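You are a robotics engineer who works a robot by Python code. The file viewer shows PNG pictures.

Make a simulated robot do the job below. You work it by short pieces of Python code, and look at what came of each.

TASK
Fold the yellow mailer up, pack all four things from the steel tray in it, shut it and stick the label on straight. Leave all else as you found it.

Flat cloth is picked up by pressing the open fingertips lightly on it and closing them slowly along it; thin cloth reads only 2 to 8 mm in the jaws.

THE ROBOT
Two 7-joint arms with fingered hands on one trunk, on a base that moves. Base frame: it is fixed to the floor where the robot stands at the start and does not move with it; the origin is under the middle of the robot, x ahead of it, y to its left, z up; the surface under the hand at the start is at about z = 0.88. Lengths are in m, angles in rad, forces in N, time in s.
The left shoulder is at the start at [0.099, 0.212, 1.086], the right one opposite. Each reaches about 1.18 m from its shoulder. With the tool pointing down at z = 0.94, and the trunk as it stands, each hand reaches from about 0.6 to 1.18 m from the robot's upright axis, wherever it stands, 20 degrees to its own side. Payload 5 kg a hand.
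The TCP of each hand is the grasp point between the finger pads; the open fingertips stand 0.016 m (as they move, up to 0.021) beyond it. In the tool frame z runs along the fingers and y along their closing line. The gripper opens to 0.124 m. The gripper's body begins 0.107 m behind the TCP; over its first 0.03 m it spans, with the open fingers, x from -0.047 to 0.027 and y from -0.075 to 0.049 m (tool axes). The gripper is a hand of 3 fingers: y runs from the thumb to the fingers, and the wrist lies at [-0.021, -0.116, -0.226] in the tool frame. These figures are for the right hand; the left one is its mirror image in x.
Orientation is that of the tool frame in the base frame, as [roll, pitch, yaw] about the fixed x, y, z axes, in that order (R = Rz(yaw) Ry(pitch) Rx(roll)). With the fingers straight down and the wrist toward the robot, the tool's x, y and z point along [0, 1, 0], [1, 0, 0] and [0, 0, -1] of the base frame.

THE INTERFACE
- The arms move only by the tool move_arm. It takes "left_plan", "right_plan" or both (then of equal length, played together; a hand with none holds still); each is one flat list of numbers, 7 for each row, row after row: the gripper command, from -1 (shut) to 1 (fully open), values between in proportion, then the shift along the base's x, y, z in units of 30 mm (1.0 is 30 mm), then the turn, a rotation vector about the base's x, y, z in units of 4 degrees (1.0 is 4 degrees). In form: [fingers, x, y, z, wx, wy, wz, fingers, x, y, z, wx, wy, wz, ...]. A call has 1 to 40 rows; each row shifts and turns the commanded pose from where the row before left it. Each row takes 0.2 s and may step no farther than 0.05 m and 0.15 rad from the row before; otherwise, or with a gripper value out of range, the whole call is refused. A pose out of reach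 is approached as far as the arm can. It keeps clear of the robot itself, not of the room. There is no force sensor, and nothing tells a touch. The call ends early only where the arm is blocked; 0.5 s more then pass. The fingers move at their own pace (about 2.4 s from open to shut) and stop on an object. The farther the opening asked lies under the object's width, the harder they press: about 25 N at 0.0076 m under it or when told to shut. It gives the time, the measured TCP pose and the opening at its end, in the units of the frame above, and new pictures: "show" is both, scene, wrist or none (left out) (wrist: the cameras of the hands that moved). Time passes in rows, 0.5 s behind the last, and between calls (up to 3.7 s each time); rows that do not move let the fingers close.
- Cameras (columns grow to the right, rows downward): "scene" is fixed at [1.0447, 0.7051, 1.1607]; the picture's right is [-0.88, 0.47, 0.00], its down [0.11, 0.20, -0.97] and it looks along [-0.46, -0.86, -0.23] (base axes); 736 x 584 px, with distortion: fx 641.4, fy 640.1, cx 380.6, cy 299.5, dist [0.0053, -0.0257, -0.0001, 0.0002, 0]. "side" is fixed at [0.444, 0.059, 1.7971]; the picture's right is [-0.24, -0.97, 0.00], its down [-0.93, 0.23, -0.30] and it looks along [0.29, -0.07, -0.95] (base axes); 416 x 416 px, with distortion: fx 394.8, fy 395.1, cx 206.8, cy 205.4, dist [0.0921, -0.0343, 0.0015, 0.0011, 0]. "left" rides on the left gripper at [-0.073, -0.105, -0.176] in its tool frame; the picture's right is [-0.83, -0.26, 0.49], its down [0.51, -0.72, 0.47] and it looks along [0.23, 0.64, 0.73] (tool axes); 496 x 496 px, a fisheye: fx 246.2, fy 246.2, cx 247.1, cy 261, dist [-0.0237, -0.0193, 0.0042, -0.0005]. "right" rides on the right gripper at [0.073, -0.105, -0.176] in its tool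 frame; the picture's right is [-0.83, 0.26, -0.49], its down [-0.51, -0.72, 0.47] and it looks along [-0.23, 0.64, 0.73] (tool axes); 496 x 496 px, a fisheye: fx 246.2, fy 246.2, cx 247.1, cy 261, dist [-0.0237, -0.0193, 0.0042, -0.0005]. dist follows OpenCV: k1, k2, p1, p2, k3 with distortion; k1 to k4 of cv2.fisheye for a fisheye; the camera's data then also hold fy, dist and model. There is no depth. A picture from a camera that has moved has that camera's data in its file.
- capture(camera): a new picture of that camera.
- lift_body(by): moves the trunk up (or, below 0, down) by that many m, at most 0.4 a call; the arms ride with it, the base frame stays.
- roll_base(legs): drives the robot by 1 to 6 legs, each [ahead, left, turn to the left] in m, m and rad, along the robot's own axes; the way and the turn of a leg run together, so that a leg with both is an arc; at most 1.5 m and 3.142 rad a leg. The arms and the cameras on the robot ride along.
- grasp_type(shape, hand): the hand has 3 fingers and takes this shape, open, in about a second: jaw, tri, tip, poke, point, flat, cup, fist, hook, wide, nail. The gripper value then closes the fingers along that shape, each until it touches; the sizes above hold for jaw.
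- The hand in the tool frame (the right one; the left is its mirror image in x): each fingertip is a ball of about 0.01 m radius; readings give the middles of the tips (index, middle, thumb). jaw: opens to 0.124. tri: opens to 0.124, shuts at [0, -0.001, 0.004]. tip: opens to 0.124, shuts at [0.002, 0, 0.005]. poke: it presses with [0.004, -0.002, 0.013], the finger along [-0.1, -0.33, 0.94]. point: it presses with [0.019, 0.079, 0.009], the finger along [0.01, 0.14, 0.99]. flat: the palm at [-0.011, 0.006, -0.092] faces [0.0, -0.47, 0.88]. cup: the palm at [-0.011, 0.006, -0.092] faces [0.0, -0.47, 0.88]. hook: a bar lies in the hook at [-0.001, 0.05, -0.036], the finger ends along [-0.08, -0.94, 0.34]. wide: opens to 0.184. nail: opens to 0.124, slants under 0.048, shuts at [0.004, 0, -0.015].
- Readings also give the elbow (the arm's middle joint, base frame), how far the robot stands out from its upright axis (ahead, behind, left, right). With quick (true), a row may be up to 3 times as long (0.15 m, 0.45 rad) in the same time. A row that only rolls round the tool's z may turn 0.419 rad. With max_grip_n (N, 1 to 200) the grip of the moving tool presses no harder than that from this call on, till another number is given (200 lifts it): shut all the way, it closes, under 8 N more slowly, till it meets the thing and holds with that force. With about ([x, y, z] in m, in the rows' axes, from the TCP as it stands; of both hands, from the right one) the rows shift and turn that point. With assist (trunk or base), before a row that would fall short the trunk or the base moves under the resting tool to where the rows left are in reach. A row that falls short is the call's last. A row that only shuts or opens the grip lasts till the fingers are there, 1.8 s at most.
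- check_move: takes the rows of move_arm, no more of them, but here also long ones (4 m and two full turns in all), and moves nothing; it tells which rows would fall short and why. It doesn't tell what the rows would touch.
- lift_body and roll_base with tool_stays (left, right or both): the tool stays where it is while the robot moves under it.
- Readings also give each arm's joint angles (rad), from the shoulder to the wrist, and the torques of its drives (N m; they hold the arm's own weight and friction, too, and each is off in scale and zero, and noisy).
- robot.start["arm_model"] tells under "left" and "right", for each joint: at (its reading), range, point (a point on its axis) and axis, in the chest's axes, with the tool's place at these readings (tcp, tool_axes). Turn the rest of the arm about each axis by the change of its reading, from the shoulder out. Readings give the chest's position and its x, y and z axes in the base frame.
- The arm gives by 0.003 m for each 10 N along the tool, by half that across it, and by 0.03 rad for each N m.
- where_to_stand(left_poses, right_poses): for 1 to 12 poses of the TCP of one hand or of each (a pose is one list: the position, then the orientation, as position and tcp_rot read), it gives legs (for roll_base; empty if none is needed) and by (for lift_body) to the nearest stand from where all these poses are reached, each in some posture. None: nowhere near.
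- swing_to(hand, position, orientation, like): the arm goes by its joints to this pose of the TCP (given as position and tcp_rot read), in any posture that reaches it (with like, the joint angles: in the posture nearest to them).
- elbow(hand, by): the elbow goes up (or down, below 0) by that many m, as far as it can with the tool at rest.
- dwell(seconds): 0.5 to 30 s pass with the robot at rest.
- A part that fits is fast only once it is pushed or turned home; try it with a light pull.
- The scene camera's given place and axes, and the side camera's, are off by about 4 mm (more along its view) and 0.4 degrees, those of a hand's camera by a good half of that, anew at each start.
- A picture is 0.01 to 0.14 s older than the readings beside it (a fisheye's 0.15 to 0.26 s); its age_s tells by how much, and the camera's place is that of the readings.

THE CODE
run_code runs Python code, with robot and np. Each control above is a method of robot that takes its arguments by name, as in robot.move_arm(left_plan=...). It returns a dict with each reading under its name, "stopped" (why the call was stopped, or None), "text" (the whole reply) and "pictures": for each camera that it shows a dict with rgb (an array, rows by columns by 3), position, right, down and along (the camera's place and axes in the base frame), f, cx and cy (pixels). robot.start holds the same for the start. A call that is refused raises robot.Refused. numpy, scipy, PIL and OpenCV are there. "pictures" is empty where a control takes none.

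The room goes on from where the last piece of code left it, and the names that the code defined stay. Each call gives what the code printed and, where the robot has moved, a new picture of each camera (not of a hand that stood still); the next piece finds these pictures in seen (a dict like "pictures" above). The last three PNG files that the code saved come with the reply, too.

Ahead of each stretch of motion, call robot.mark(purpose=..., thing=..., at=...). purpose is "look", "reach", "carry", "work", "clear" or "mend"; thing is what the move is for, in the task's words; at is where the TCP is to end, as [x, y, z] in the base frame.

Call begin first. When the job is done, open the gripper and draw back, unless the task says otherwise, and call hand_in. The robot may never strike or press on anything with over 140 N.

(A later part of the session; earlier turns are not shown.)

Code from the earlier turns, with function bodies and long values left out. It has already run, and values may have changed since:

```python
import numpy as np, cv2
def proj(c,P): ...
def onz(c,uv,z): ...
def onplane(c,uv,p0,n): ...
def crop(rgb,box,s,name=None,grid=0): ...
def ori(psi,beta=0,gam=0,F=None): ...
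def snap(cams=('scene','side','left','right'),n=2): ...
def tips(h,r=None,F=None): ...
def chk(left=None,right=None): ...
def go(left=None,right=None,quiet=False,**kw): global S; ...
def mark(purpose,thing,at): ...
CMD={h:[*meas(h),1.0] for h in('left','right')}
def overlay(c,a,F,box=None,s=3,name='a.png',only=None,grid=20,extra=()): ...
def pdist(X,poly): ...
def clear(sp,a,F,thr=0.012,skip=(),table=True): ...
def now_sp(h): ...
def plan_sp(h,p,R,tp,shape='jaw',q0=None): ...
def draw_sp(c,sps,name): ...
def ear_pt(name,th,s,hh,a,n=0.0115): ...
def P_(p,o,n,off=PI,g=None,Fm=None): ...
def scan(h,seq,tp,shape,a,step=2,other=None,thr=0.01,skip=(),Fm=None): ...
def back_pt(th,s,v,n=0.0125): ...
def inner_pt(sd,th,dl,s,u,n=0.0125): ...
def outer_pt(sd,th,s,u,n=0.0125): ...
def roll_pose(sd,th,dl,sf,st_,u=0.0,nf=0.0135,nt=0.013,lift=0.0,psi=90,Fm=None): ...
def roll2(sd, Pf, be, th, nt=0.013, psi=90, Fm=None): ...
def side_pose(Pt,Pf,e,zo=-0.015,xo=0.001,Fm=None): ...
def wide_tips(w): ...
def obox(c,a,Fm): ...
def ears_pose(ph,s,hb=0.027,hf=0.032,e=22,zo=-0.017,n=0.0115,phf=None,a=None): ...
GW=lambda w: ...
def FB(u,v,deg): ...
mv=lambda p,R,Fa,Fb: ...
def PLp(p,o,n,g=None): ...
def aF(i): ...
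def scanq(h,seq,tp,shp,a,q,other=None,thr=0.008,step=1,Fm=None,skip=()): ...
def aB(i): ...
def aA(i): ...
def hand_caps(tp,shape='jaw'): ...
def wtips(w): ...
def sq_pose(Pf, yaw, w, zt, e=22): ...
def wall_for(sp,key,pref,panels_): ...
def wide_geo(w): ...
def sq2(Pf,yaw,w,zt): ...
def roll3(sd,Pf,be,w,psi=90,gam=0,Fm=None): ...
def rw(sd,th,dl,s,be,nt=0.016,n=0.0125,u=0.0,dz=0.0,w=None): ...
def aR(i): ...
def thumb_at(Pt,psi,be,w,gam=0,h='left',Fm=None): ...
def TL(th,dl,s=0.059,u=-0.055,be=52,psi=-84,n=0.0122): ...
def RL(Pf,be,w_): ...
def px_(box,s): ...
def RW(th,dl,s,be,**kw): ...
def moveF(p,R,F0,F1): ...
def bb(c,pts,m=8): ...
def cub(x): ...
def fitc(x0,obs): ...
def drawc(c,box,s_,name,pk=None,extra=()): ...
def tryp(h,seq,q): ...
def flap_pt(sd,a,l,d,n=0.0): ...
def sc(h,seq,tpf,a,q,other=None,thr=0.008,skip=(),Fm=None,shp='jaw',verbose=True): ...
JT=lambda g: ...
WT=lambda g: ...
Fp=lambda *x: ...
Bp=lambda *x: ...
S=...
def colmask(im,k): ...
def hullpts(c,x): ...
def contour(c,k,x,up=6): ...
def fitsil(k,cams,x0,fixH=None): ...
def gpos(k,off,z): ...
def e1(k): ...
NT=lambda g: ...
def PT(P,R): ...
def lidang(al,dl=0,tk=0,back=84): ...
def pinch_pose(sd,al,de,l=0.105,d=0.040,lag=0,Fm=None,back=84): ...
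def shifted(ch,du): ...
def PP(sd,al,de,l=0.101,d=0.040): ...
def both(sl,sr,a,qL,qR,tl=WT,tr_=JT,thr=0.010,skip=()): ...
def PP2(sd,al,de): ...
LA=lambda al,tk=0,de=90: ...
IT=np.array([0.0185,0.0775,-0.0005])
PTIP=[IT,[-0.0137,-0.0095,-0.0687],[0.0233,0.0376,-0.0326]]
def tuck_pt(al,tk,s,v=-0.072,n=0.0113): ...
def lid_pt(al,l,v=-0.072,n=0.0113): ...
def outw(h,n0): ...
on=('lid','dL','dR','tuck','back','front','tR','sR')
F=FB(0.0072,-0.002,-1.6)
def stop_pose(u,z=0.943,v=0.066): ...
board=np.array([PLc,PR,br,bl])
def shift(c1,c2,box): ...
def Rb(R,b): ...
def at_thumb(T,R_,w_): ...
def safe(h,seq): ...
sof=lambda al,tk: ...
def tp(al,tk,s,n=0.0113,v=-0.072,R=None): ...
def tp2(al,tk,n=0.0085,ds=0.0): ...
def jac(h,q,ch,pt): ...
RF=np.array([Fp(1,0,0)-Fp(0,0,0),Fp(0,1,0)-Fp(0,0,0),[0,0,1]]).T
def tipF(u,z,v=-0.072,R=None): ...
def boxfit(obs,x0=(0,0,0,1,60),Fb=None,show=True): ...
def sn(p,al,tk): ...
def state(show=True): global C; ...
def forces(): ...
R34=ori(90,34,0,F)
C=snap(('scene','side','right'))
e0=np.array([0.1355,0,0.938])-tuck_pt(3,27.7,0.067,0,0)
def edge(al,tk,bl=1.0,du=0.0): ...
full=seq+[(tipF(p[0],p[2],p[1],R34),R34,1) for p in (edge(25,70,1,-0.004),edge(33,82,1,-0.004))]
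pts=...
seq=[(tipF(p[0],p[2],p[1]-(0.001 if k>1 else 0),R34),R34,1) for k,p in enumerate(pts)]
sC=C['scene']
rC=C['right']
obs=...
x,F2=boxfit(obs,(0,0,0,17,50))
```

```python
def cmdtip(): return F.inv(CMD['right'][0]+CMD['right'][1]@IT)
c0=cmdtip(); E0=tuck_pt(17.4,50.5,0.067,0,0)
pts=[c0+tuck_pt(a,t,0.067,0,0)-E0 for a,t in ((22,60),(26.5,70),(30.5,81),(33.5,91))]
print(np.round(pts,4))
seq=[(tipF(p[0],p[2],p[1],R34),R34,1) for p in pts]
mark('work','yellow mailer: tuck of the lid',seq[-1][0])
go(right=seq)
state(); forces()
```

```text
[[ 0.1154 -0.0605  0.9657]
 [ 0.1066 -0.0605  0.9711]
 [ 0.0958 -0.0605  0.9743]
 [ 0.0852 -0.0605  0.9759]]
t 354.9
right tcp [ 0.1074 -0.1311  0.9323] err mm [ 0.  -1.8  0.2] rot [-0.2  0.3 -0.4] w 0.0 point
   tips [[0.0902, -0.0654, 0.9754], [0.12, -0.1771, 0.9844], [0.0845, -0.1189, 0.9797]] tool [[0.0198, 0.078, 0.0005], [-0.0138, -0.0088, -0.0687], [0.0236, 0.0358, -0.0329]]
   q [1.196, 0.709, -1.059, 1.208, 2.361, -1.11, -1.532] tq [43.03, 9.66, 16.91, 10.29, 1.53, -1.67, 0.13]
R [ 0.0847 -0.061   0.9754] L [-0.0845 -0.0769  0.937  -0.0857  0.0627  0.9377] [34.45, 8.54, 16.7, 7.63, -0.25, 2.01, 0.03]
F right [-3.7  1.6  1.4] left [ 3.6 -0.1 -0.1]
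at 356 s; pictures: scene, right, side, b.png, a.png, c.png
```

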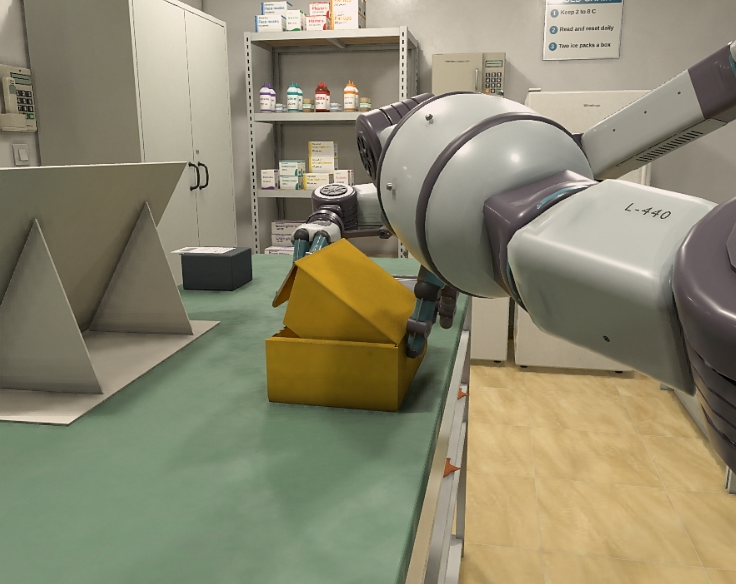

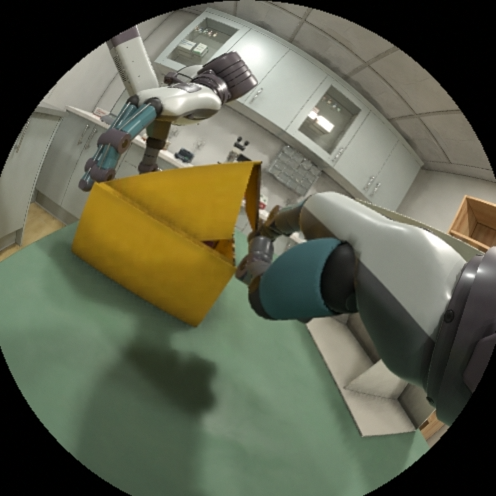

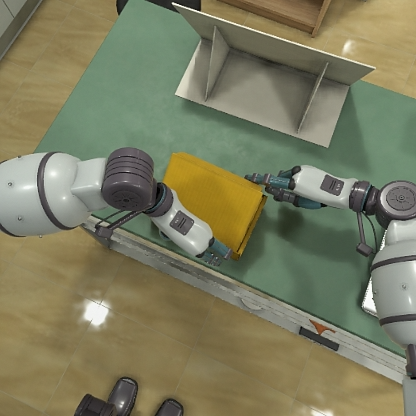

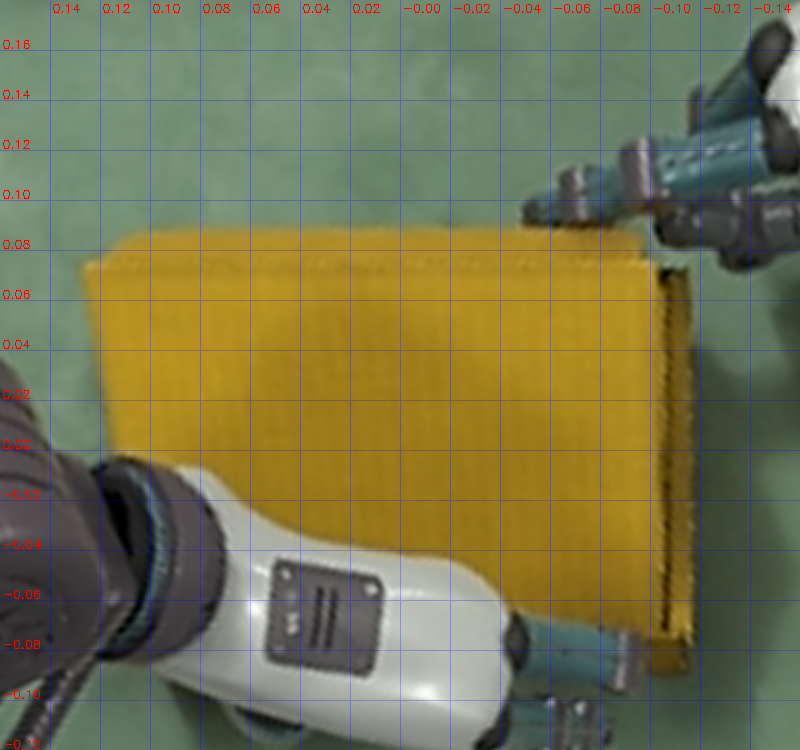

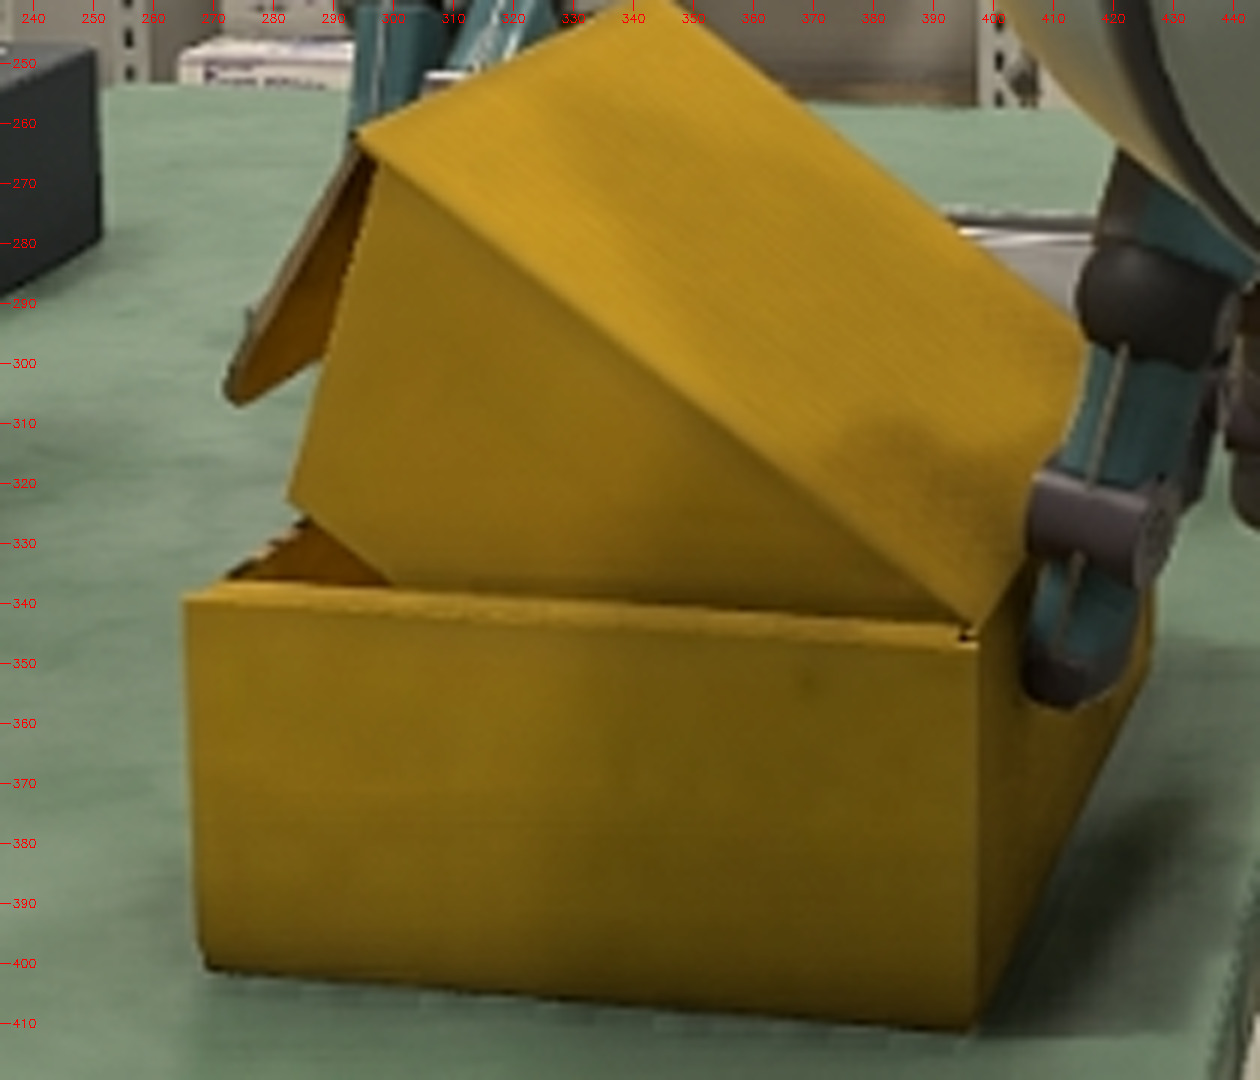

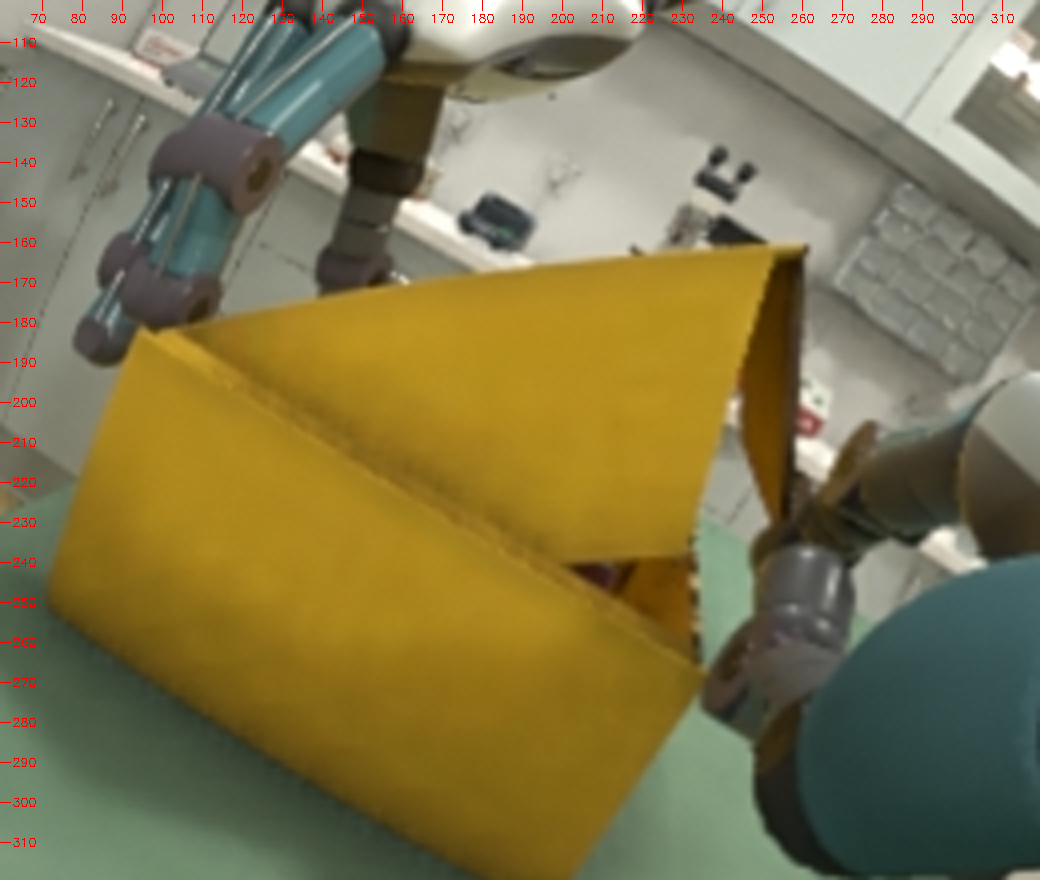

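```python
sC=C['scene']; rC=C['right']
obs=[(sC,('b',0.074,0.1135,0.878),(268.5,401)),(sC,('b',-0.074,0.1135,0.878),(397,411.5)),(sC,('b',0.074,0.1135,0.955),(265,339.3)),(sC,('b',-0.074,0.1135,0.955),(397.3,347)),
(rC,('b',-0.074,-0.1135,0.878),(71.5,251)),(rC,('b',0.074,-0.1135,0.955),(235.5,268)),(rC,('b',-0.074,-0.1135,0.955),(95,181.5)),
(sC,('t',0,0.099),(293.5,262)),(sC,('t',0.066,0.082),(273.5,306)),(rC,('t',0,-0.099),(260.5,161.5))]
x,F2=boxfit(obs,(0,0,0,35,92))
al,tk=x[3],x[4]
c0=cmdtip(); E0=tuck_pt(al,tk,0.067,0,0); print(c0,F.inv(F2(E0)))
pts=[c0+tuck_pt(al,t,0.067+dr,0,0)-E0+[du,0,0] for t,dr,du in ((78,0,0.001),(64,0.001,0.003),(52,0.004,0.004),(40,0.009,0.004))]
print(np.round(pts,4))
seq=[(tipF(p[0],p[2],p[1],R34),R34,1) for p in pts]
mark('work','yellow mailer: tuck of the lid',seq[-1][0])
go(right=seq)
def state2():
    global C
    print('R',tips('right',F=F)[0],'L',tips('left',F=F)[1:].ravel())
    C=snap(('scene','side','right'))
    crop(C['scene']['rgb'],(225,215,445,420),5,'a.png',10)
    crop(C['right']['rgb'],(50,120,320,380),4,'c.png',10)
state2()
```

```text
[-0.0003 -0.0021  0.659  35.8032 95.9016] [ 0.8  0.9 -1.1  0.8  1.6 -1.5 -1.  -1.3 -1.4  0.5  1.2 -2.9  0.5 -1.4  0.2 -0.4 -0.5  0.8  1.6 -0.4]
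[ 0.0852 -0.0605  0.9759] [ 0.0775 -0.0012  0.9823]
[[ 0.1025 -0.0605  0.9889]
 [ 0.1148 -0.0605  1.0018]
 [ 0.124  -0.0605  1.0141]
 [ 0.1316 -0.0605  1.0284]]
t 357.3
right tcp [ 0.155  -0.1311  0.9839] err mm [ 1.2 -0.5 -0.7] rot [-0.2  0.   0. ] w 0.0 point
   tips [[0.1378, -0.0674, 1.0264], [0.1675, -0.177, 1.0361], [0.1317, -0.119, 1.0312]] tool [[0.0189, 0.0762, -0.0002], [-0.0138, -0.0088, -0.0687], [0.0236, 0.0358, -0.0329]]
   q [1.309, 0.649, -1.072, 1.08, 2.368, -1.19, -1.504] tq [48.88, 10.73, 18.22, 7.9, 1.51, -0.41, 0.05]
R [ 0.1324 -0.0617  1.0264] L [-0.0842 -0.0781  0.9378 -0.0856  0.0646  0.9385]
at 357 s; pictures: scene, right, left, side, a.png, c.png
```

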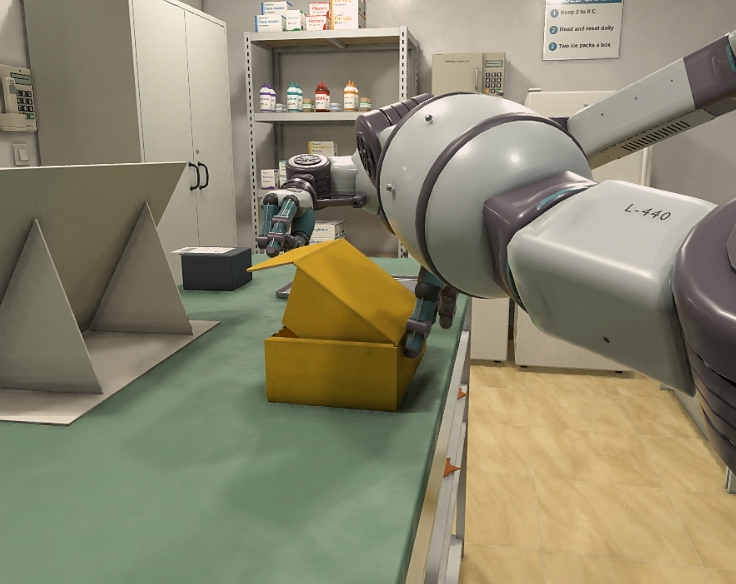

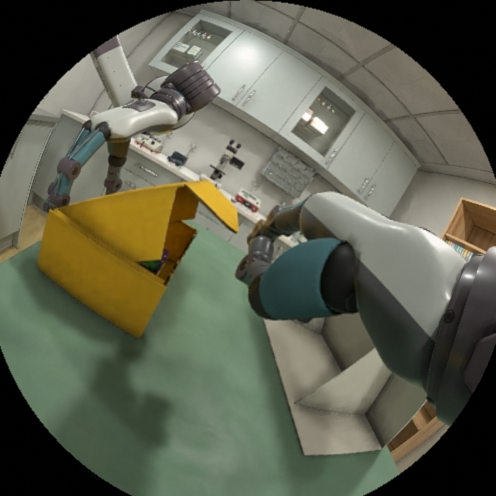

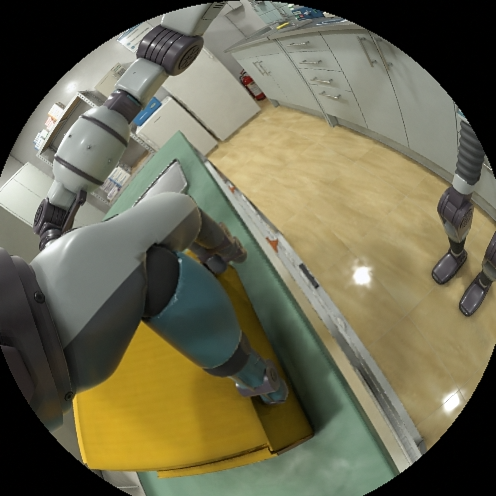

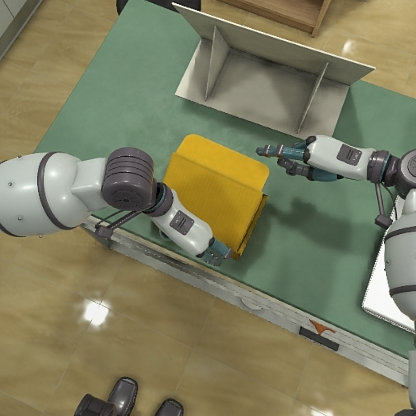

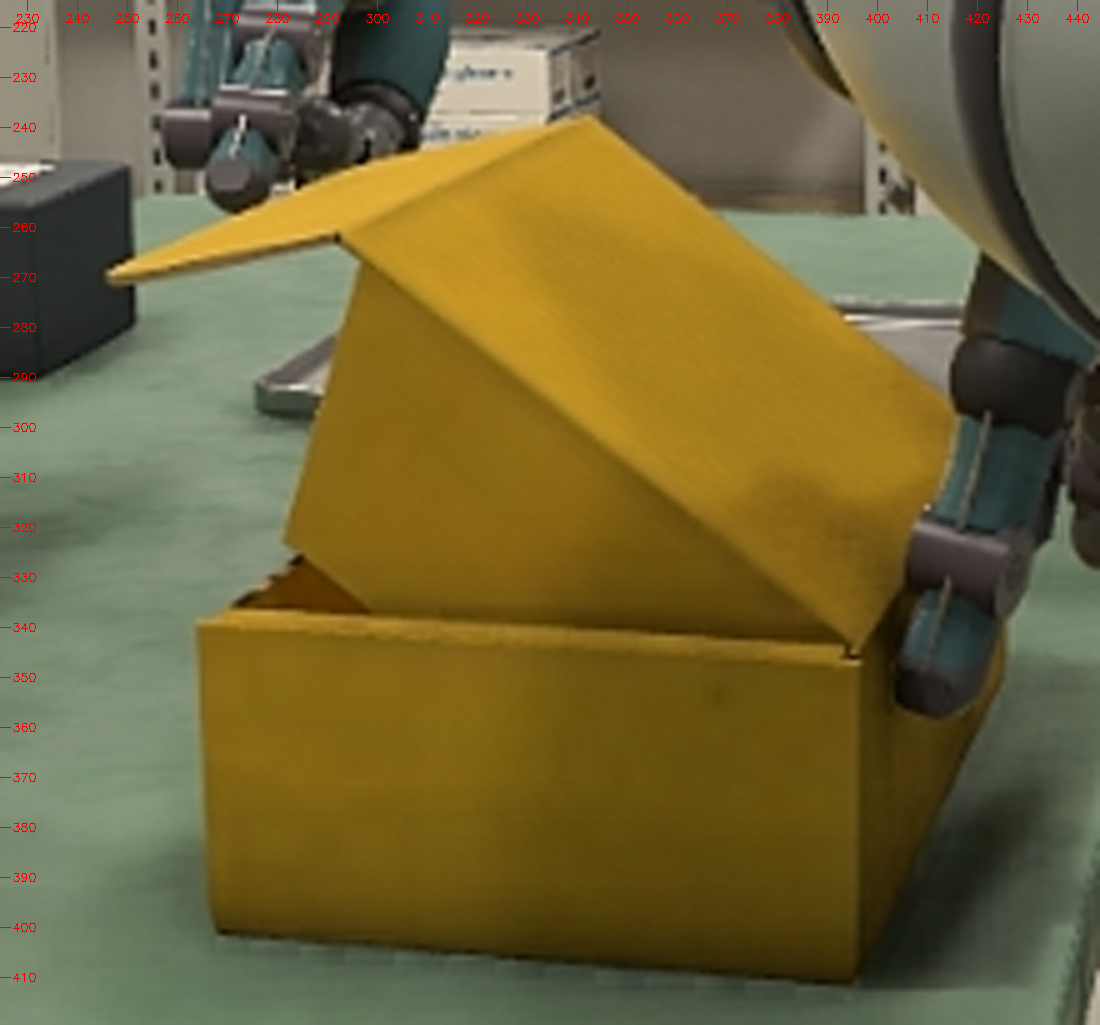

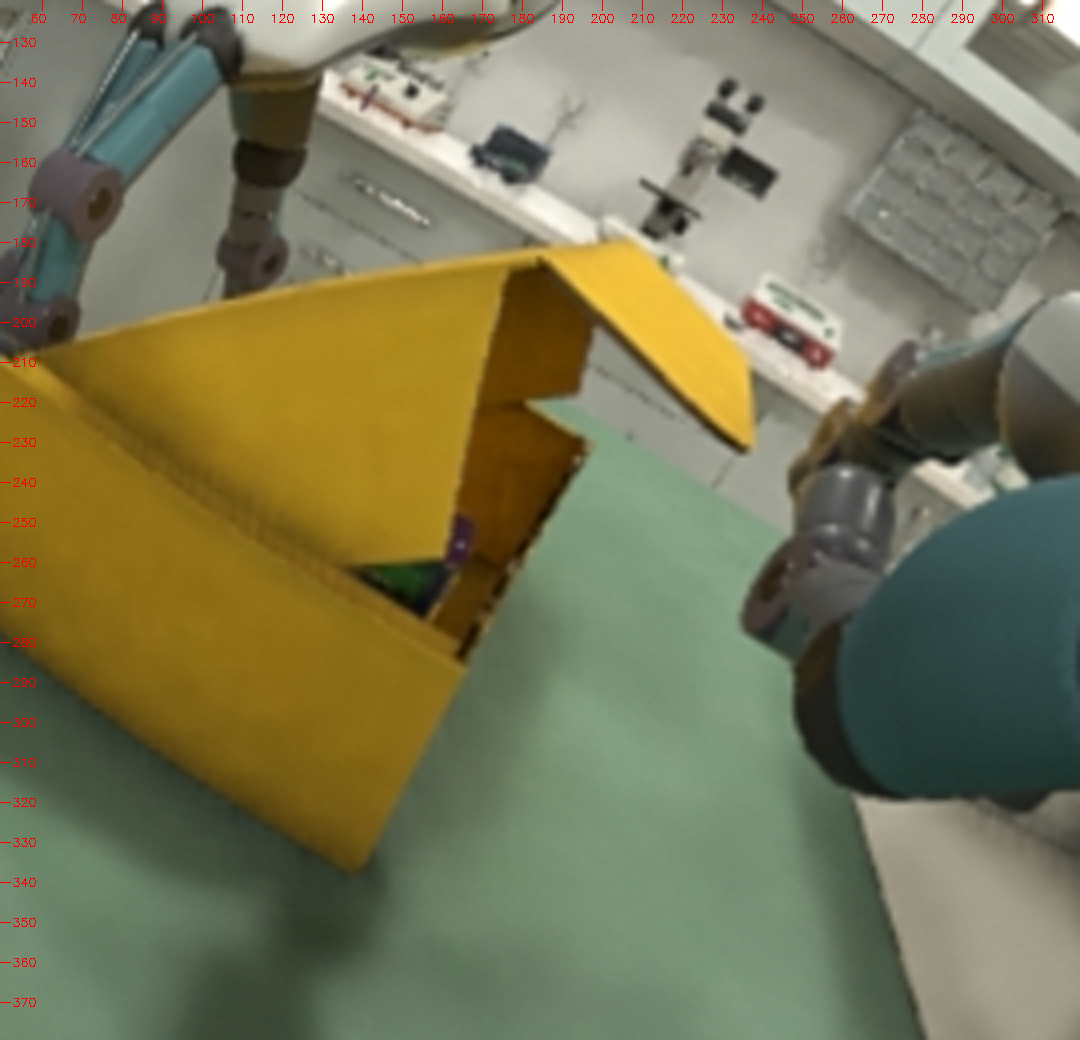

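```python
sC=C['scene']; rC=C['right']
obs=[(sC,('b',0.074,0.1135,0.878),(267.5,401)),(sC,('b',-0.074,0.1135,0.878),(396.2,411.5)),(sC,('b',0.074,0.1135,0.955),(264,339.3)),(sC,('b',-0.074,0.1135,0.955),(396.5,347)),
(rC,('b',0.074,-0.1135,0.878),(138.5,338)),(rC,('b',0.074,-0.1135,0.955),(166,285.5)),
(sC,('t',0,0.099),(292.5,262)),(sC,('t',0,-0.099),(342.5,238)),(sC,('t',0.066,0.082),(246,270)),(rC,('t',0,-0.099),(184.5,184.5)),(rC,('t',0.066,-0.082),(237,231.5))]
x,F2=boxfit(obs,(0,0,0,35,50))
al0,tk0=x[3],x[4]
V=-0.069
def ss(al,tk): return 0.051-0.0105*np.radians((tk-al)-(tk0-al0))
TS2=[(al0,tk0,0.022,0.016),(al0,tk0,0.004,0.018),(al0,tk0,0,0.0112),(35.3,60,0,0.0098),(34.5,70,0,0.0085),(33.5,80,0,0.0072),(32.5,90,0,0.006),(31.5,99,0,0.0055),(31,105,0,0.0055)]
pts=[tuck_pt(a,t,ss(a,t)+ds,V,n) for a,t,ds,n in TS2]
print(np.round(pts,4))
seq=[(tipF(p[0],p[2],p[1],R34),R34,1) for p in pts]
q=np.array(S['right_joint angles'])
for (a,t,ds,n),s_ in list(zip(TS2,seq))+[((21.5,106,0,0),(tipF(*tuck_pt(21.5,106,ss(21.5,106),V,0.009)[[0,2,1]],R34),R34,1))]:
    sp,q=plan_sp('right',s_[0],s_[1],PTIP,'point',q)
    print(round(a),round(t),q.round(2),{k:v for k,v in clear(sp,LA(a,t,89),F,0.008).items() if not k.startswith('idx3/tuck')})
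```

```text
[ 0.0001 -0.0008  0.5821 36.1035 49.5497] [ 0.9  1.2 -1.1  1.2  1.7 -1.2 -1.  -0.9 -1.  -0.1 -0.9 -0.8  0.7 -0.7 -2.2 -0.3 -0.5 -0.   1.  -0.6  0.3  0.5]
[[ 0.1186 -0.069   1.0396]
 [ 0.1016 -0.069   1.0457]
 [ 0.0961 -0.069   1.0401]
 [ 0.0936 -0.069   1.0279]
 [ 0.0894 -0.069   1.0174]
 [ 0.0838 -0.069   1.008 ]
 [ 0.0771 -0.069   1.0006]
 [ 0.0711 -0.069   0.9956]
 [ 0.0673 -0.069   0.9935]]
36 50 [ 1.3   0.69 -1.07  1.15  2.37 -1.17 -1.48] {}
36 50 [ 1.28  0.73 -1.06  1.23  2.37 -1.14 -1.46] {}
36 50 [ 1.27  0.74 -1.06  1.25  2.38 -1.13 -1.46] {}
35 60 [ 1.26  0.74 -1.06  1.24  2.38 -1.13 -1.48] {}
34 70 [ 1.24  0.74 -1.06  1.24  2.38 -1.12 -1.49] {}
34 80 [ 1.23  0.74 -1.06  1.25  2.38 -1.11 -1.5 ] {}
32 90 [ 1.21  0.75 -1.06  1.27  2.38 -1.1  -1.51] {'idx2/tuck': 7}
32 99 [ 1.2   0.76 -1.06  1.28  2.38 -1.09 -1.51] {'idx2/tuck': 4}
31 105 [ 1.19  0.77 -1.06  1.3   2.38 -1.09 -1.51] {'idx2/tuck': 2, 'th3/dR': 8}
22 106 [ 1.18  0.74 -1.07  1.24  2.38 -1.1  -1.55] {'idx2/tuck': 1, 'idx2/lid': 5, 'idx1/lid': 6, 'idx1/tuck': 6, 'idx3/front': 8}
at 357 s; pictures: none, as the robot has not moved
```

```python
RG=ori(90,34,10,F); RG5=ori(90,34,5,F)
Rs=[RG5]+[RG]*(len(pts)-1)
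seq=[(tipF(p[0],p[2],p[1],R),R,1) for p,R in zip(pts,Rs)]
q=np.array(S['right_joint angles'])
for (a,t,ds,n),s_ in list(zip(TS2,seq))[::2]+[((21.5,106,0,0),(tipF(*tuck_pt(21.5,106,ss(21.5,106),V,0.009)[[0,2,1]],RG),RG,1))]:
    sp,q=plan_sp('right',s_[0],s_[1],PTIP,'point',q)
    print(round(a),round(t),q.round(2),{k:v for k,v in clear(sp,LA(a,t,89),F,0.008).items() if not k.startswith('idx3/tuck')},round((pdist(sp[0][:,:3],board)-sp[0][:,3]).min(),3))
r=chk(right=seq)
if 'every row is in reach' in r.get('text','') if isinstance(r,dict) else 'every row is in reach' in str(r):
    mark('work','yellow mailer: tuck of the lid',seq[-1][0])
    go(right=seq); state2(); forces()
```

```text
36 50 [ 1.33  0.65 -1.08  1.06  2.39 -1.27 -1.46] {} 0.148
36 50 [ 1.33  0.65 -1.1   1.07  2.41 -1.33 -1.42] {} 0.156
34 70 [ 1.3   0.65 -1.1   1.07  2.41 -1.32 -1.44] {} 0.169
32 90 [ 1.27  0.67 -1.1   1.1   2.41 -1.3  -1.46] {} 0.183
31 105 [ 1.25  0.68 -1.1   1.13  2.41 -1.28 -1.46] {'idx2/tuck': 5} 0.193
22 106 [ 1.24  0.65 -1.11  1.07  2.41 -1.3  -1.5 ] {'idx2/tuck': 5, 'idx3/front': 8} 0.195
check: every row is in reach
right fingertips at the last pose, as now bent (base frame): [[0.71, -0.104, 0.993], [0.675, -0.213, 0.996], [0.678, -0.144, 0.998]]
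t 359.6
right tcp [ 0.0906 -0.1364  0.9471] err mm [ 1.7 -0.9 -0. ] rot [ 0.3  0.5 -0.3] w 0.1189 point
   tips [[0.0744, -0.0748, 0.9931], [0.115, -0.1812, 0.9958], [0.0738, -0.1268, 0.9976]] tool [[0.0189, 0.0762, -0.0002], [-0.0138, -0.0088, -0.0687], [0.0236, 0.0358, -0.0329]]
   q [1.243, 0.679, -1.089, 1.124, 2.407, -1.285, -1.454] tq [44.04, 11.05, 15.43, 9.07, 1.15, -1.89, -0.13]
R [ 0.0692 -0.0709  0.9931] L [-0.0856 -0.0786  0.9381 -0.0857  0.0658  0.9389]
F right [-4.2 -0.2  0.2] left [3.2 1.2 1.7]
at 360 s; pictures: scene, right, side, a.png, c.png
```

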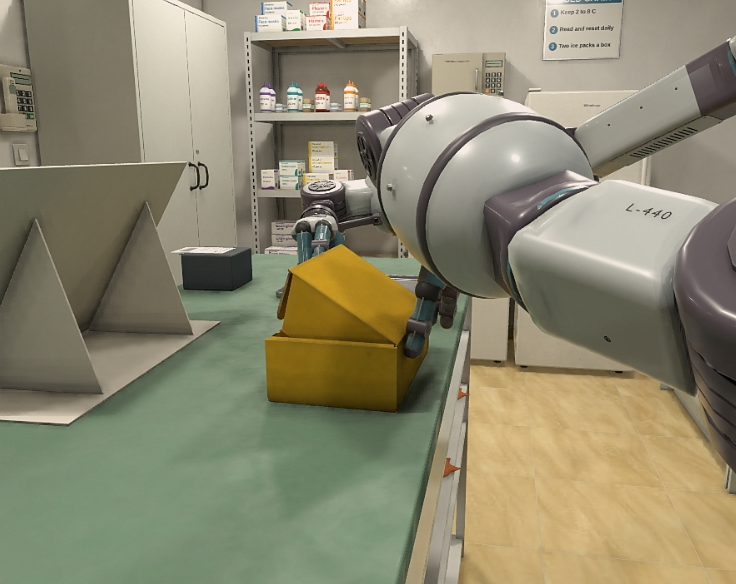

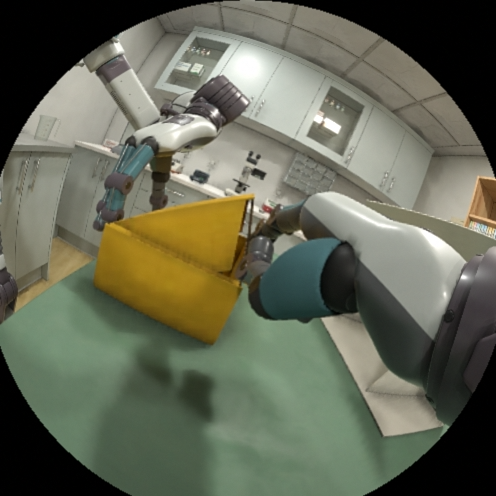

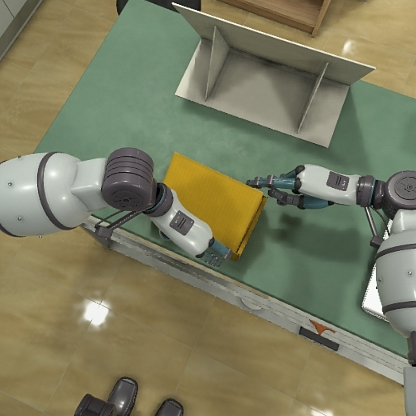

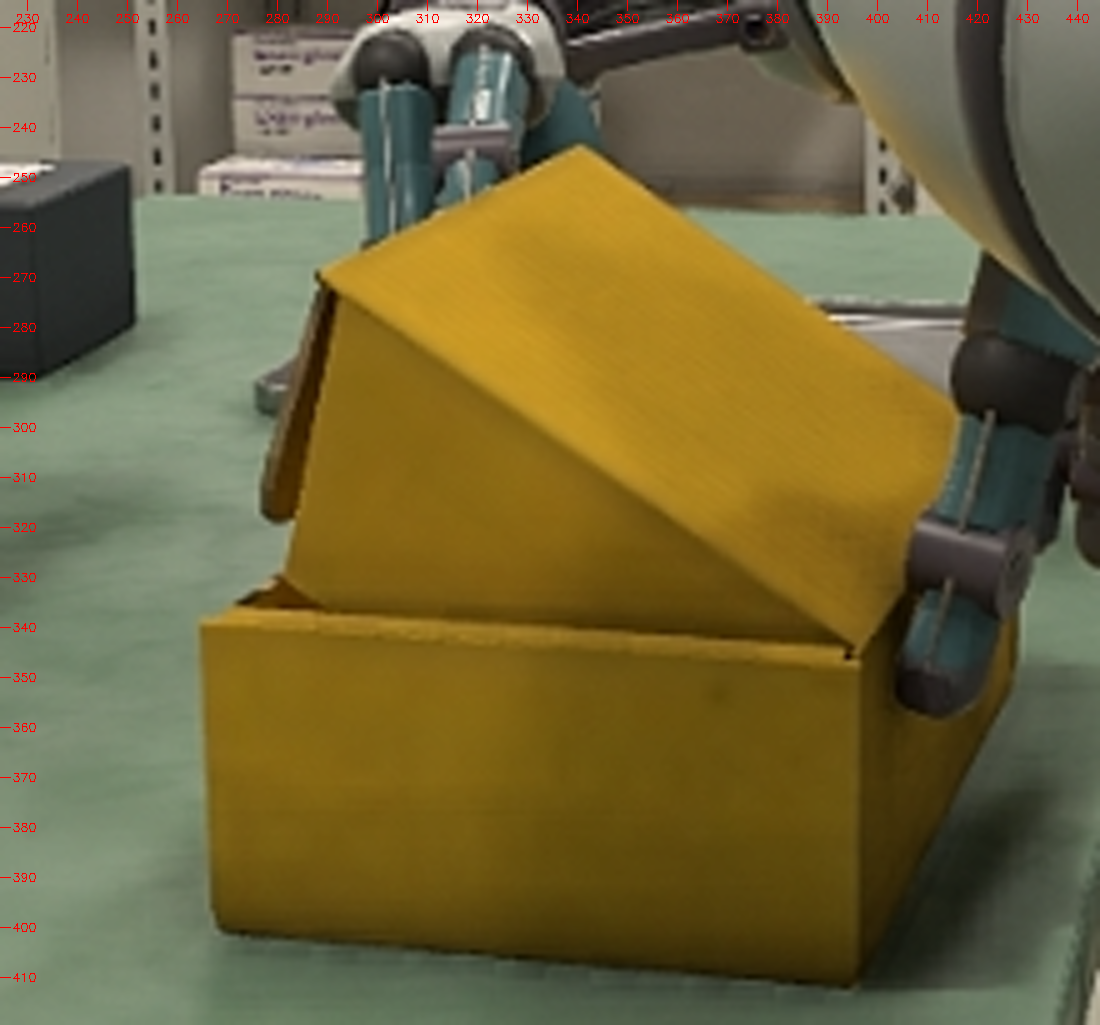

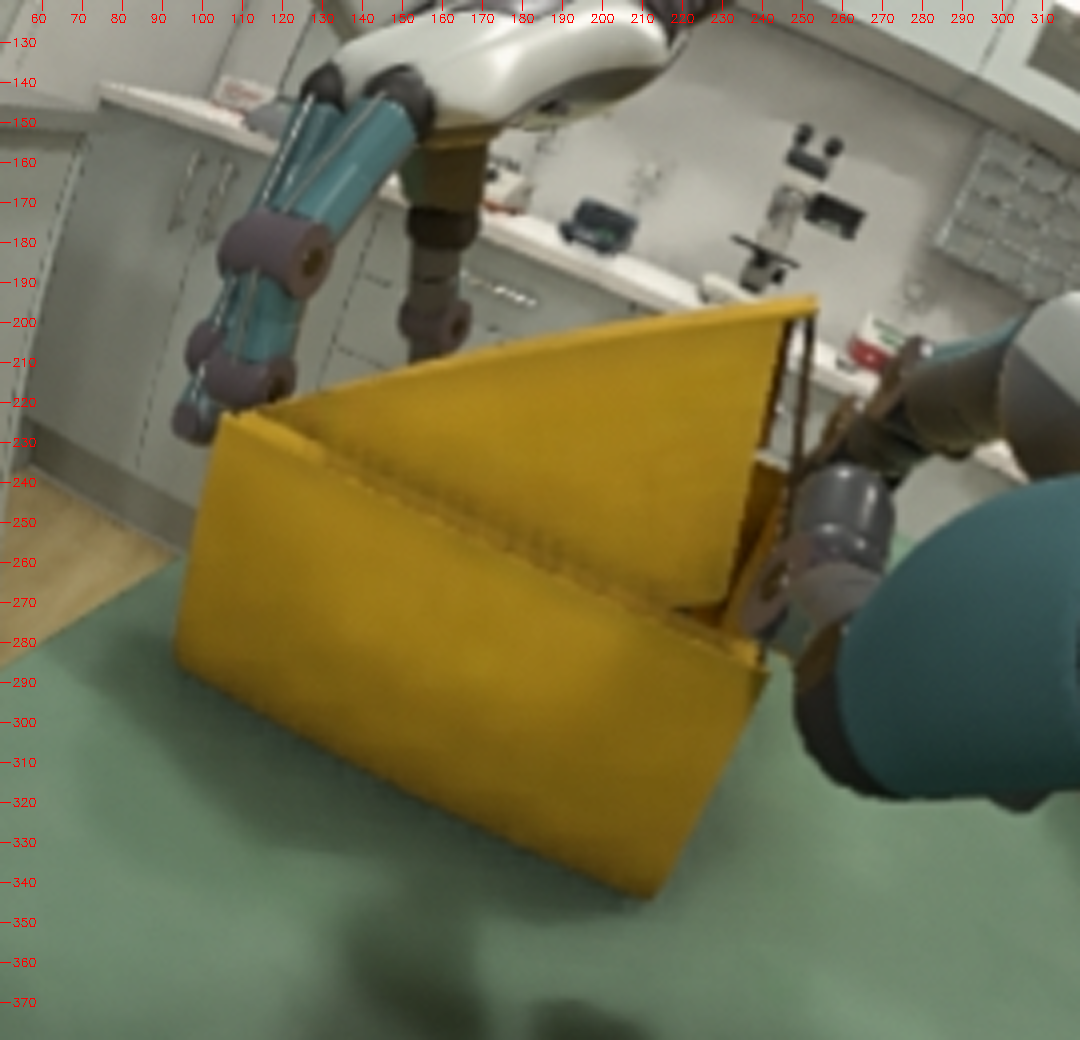

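```python
sC=C['scene']; rC=C['right']
obs=[(sC,('b',0.074,0.1135,0.878),(267.8,401)),(sC,('b',-0.074,0.1135,0.878),(396.2,412)),(sC,('b',0.074,0.1135,0.955),(264.6,339.3)),(sC,('b',-0.074,0.1135,0.955),(396.5,347)),
(rC,('b',0.074,-0.1135,0.878),(213,344.5)),(rC,('b',0.074,-0.1135,0.955),(242,288)),(rC,('b',-0.074,-0.1135,0.878),(93,284.5)),(rC,('b',-0.074,-0.1135,0.955),(104.5,222.5)),
(sC,('t',0,0.099),(288.5,270)),(sC,('t',0,-0.099),(340.5,244)),(sC,('t',0.067,0.08),(280,318.5)),(rC,('t',0,-0.099),(252.5,195))]
x,F2=boxfit(obs,(0,0,0,31,105))
for a in (x[3],28,26,24,22,20): print(round(a,1),tuck_pt(a,x[4],0.067,0,0).round(4))
print(sn(F2.inv(F(tips('right',F=F)[0])),x[3],x[4]))
ang=LA(x[3],x[4],89)
overlay(sC,ang,F2,(255,255,335,350),10,'a.png',only=on,grid=10)
overlay(rC,ang,F2,(205,185,285,305),9,'c.png',only=on,grid=10)
```

```text
[ -0.001   -0.0006   0.093   32.1913 104.6001] [ 0.9  1.1 -1.   1.   1.4 -1.3 -1.  -0.7 -2.   0.7 -1.1 -2.5 -0.4  2.   1.5  0.   0.5 -1.7 -2.5 -0.6 -0.   0.1  0.5  0.8]
32.2 [0.0697 0.     0.9691]
28 [0.0702 0.     0.9587]
26 [0.0702 0.     0.9537]
24 [0.07   0.     0.9487]
22 [0.0697 0.     0.9438]
20 [0.0691 0.     0.9389]
(np.float64(0.044237822783253986), np.float64(0.007678005255169638))
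at 360 s; pictures: a.png, c.png
```

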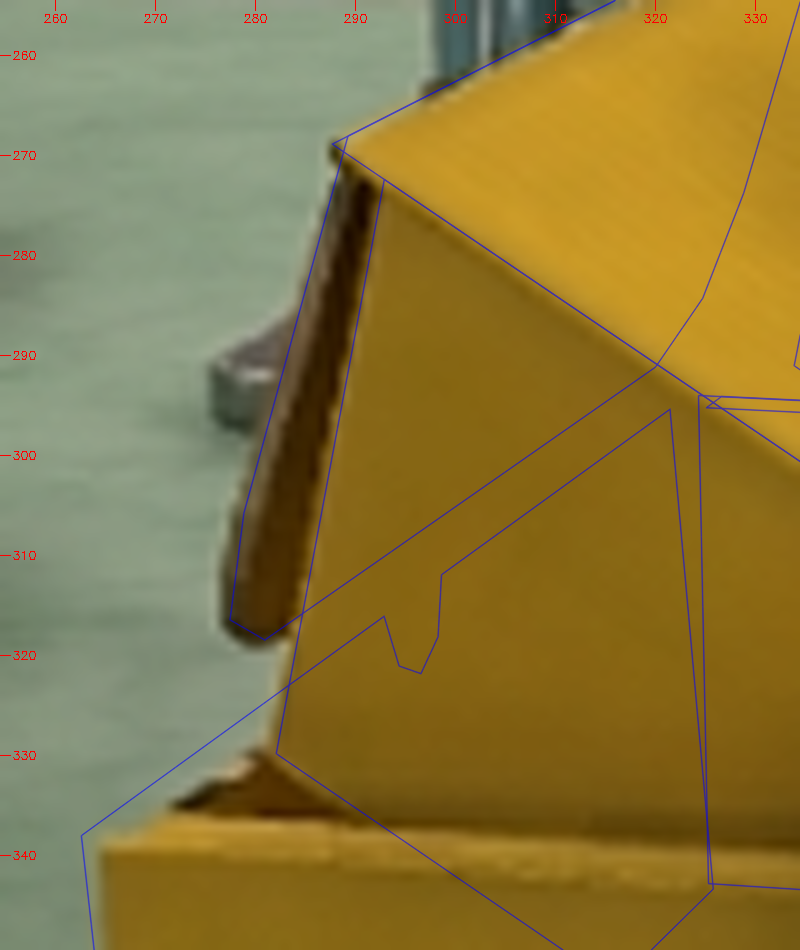

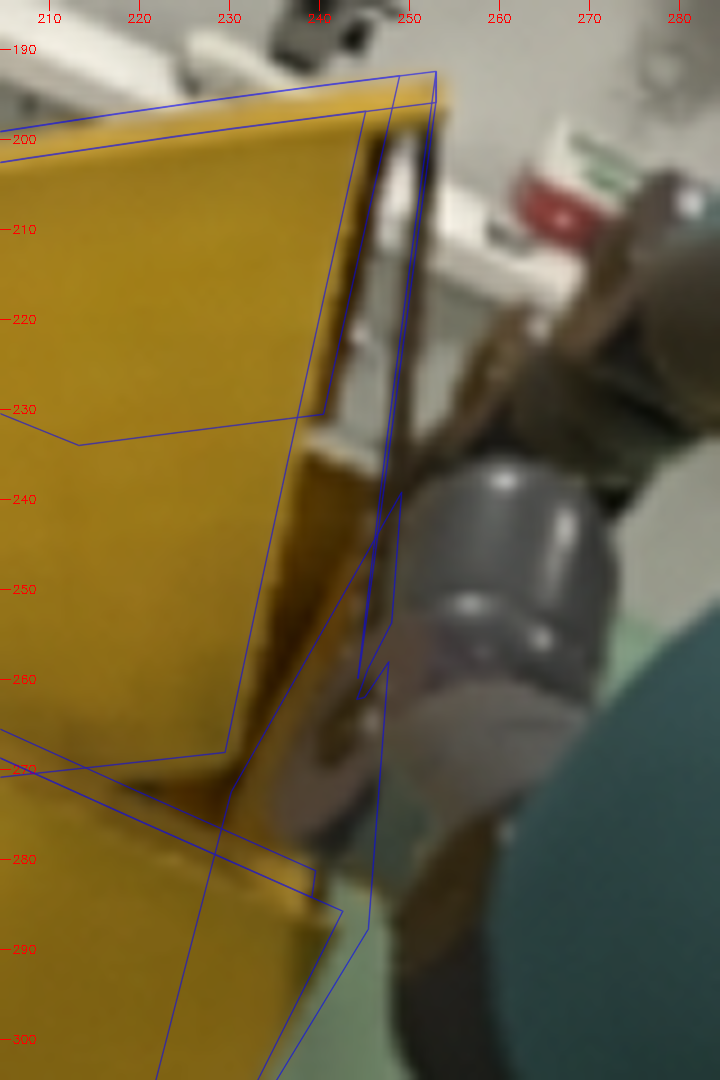

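```python
crop(sC['rgb'],(258,300,300,345),22,'a.png',5)
for uv in ((271,335),(280,330),(264.6,339.3),(272,336)):
    print(uv,[F2.inv(onz(sC,uv,z)).round(4) for z in (0.952,0.954,0.956)])
print(F2.inv(sC['position']))
for u in (0.071,0.074,0.077): print(u,[proj(sC,F2([u,v,0.954])).round(1) for v in (0.10,0.08,0.05)])
```

```text
(271, 335) [array([0.0768, 0.0916, 0.952 ]), array([0.0742, 0.098 , 0.954 ]), array([0.0716, 0.1044, 0.956 ])]
(280, 330) [array([0.0743, 0.0695, 0.952 ]), array([0.0717, 0.0761, 0.954 ]), array([0.0691, 0.0827, 0.956 ])]
(264.6, 339.3) [array([0.0775, 0.1094, 0.952 ]), array([0.0748, 0.1156, 0.954 ]), array([0.0722, 0.1219, 0.956 ])]
(272, 336) [array([0.0742, 0.0952, 0.952 ]), array([0.0716, 0.1016, 0.954 ]), array([0.069, 0.108, 0.956])]
[-0.1978  0.7617  1.1615]
0.071 [array([273. , 335.6]), array([279.4, 330.9]), array([288.3, 324.3])]
0.074 [array([270.5, 335.5]), array([276.9, 330.8]), array([285.9, 324.1])]
0.077 [array([268.1, 335.3]), array([274.5, 330.6]), array([283.6, 324. ])]
at 360 s; pictures: a.png
```

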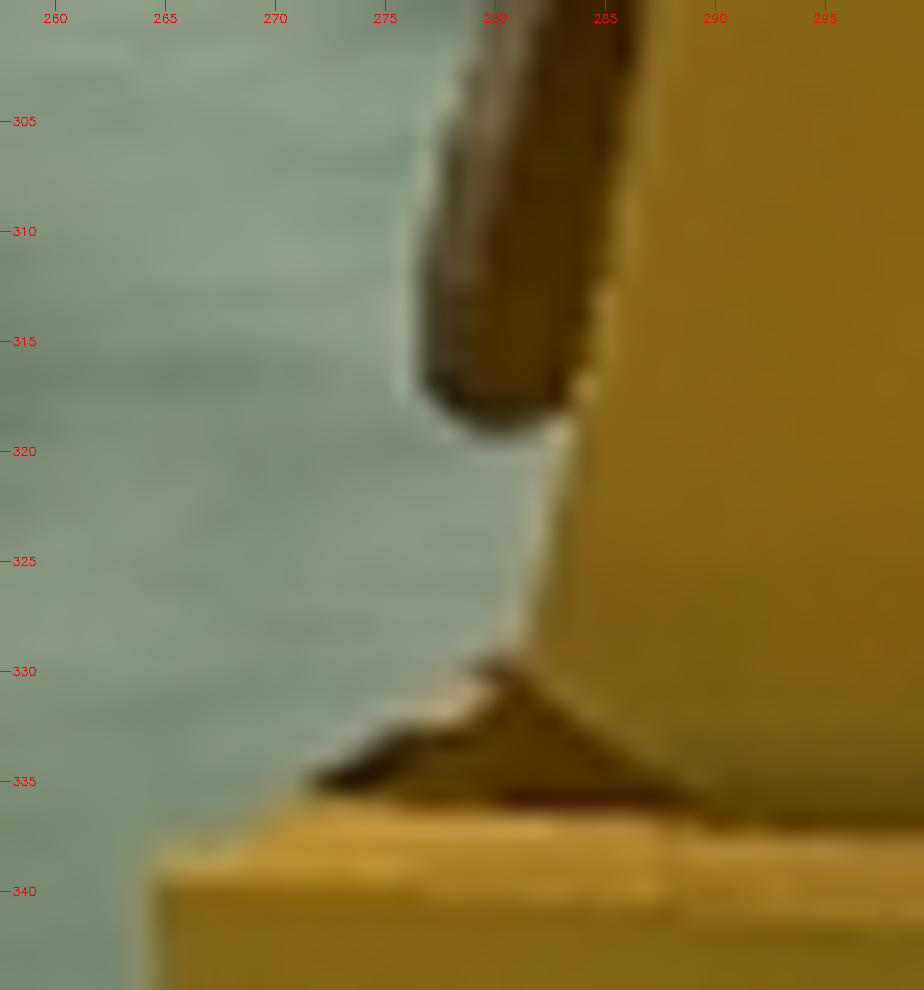

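```python
c0=cmdtip(); a0,t0=x[3],x[4]
def s3(a,t): return 0.0442-0.0105*np.radians((t-a)-(t0-a0))
P0=tuck_pt(a0,t0,0.0442,0,0.009)
pts=[c0+tuck_pt(a,t,s3(a,t),0,0.009)-P0+[0,0,dz] for a,t,dz in ((31.2,110,0),(27,110.5,-0.0005),(22.5,110,-0.001))]
print(np.round(pts,4))
seq=[(tipF(p[0],p[2],p[1],RG),RG,1) for p in pts]
mark('work','yellow mailer: tuck of the lid',seq[-1][0])
go(right=seq); state2(); forces()
```

```text
[[ 0.0638 -0.069   0.9904]
 [ 0.0655 -0.069   0.9803]
 [ 0.0673 -0.069   0.9694]]
t 360.8
right tcp [ 0.0898 -0.1367  0.9224] err mm [ 0.9 -1.2 -0.6] rot [ 0.2  0.4 -0.4] w 0.0 point
   tips [[0.0737, -0.075, 0.9682], [0.1142, -0.1815, 0.9712], [0.073, -0.127, 0.9728]] tool [[0.0189, 0.0762, -0.0002], [-0.0138, -0.0088, -0.0687], [0.0236, 0.0358, -0.0329]]
   q [1.23, 0.663, -1.105, 1.087, 2.414, -1.286, -1.494] tq [43.6, 11.2, 15.82, 8.87, 1.18, -1.75, -0.05]
R [ 0.0685 -0.0712  0.9682] L [-0.0857 -0.0785  0.938  -0.0863  0.0643  0.9402]
F right [-3.7 -0.3  0.4] left [ 3.  -0.1  1.2]
at 361 s; pictures: scene, right, left, side, a.png, c.png
```

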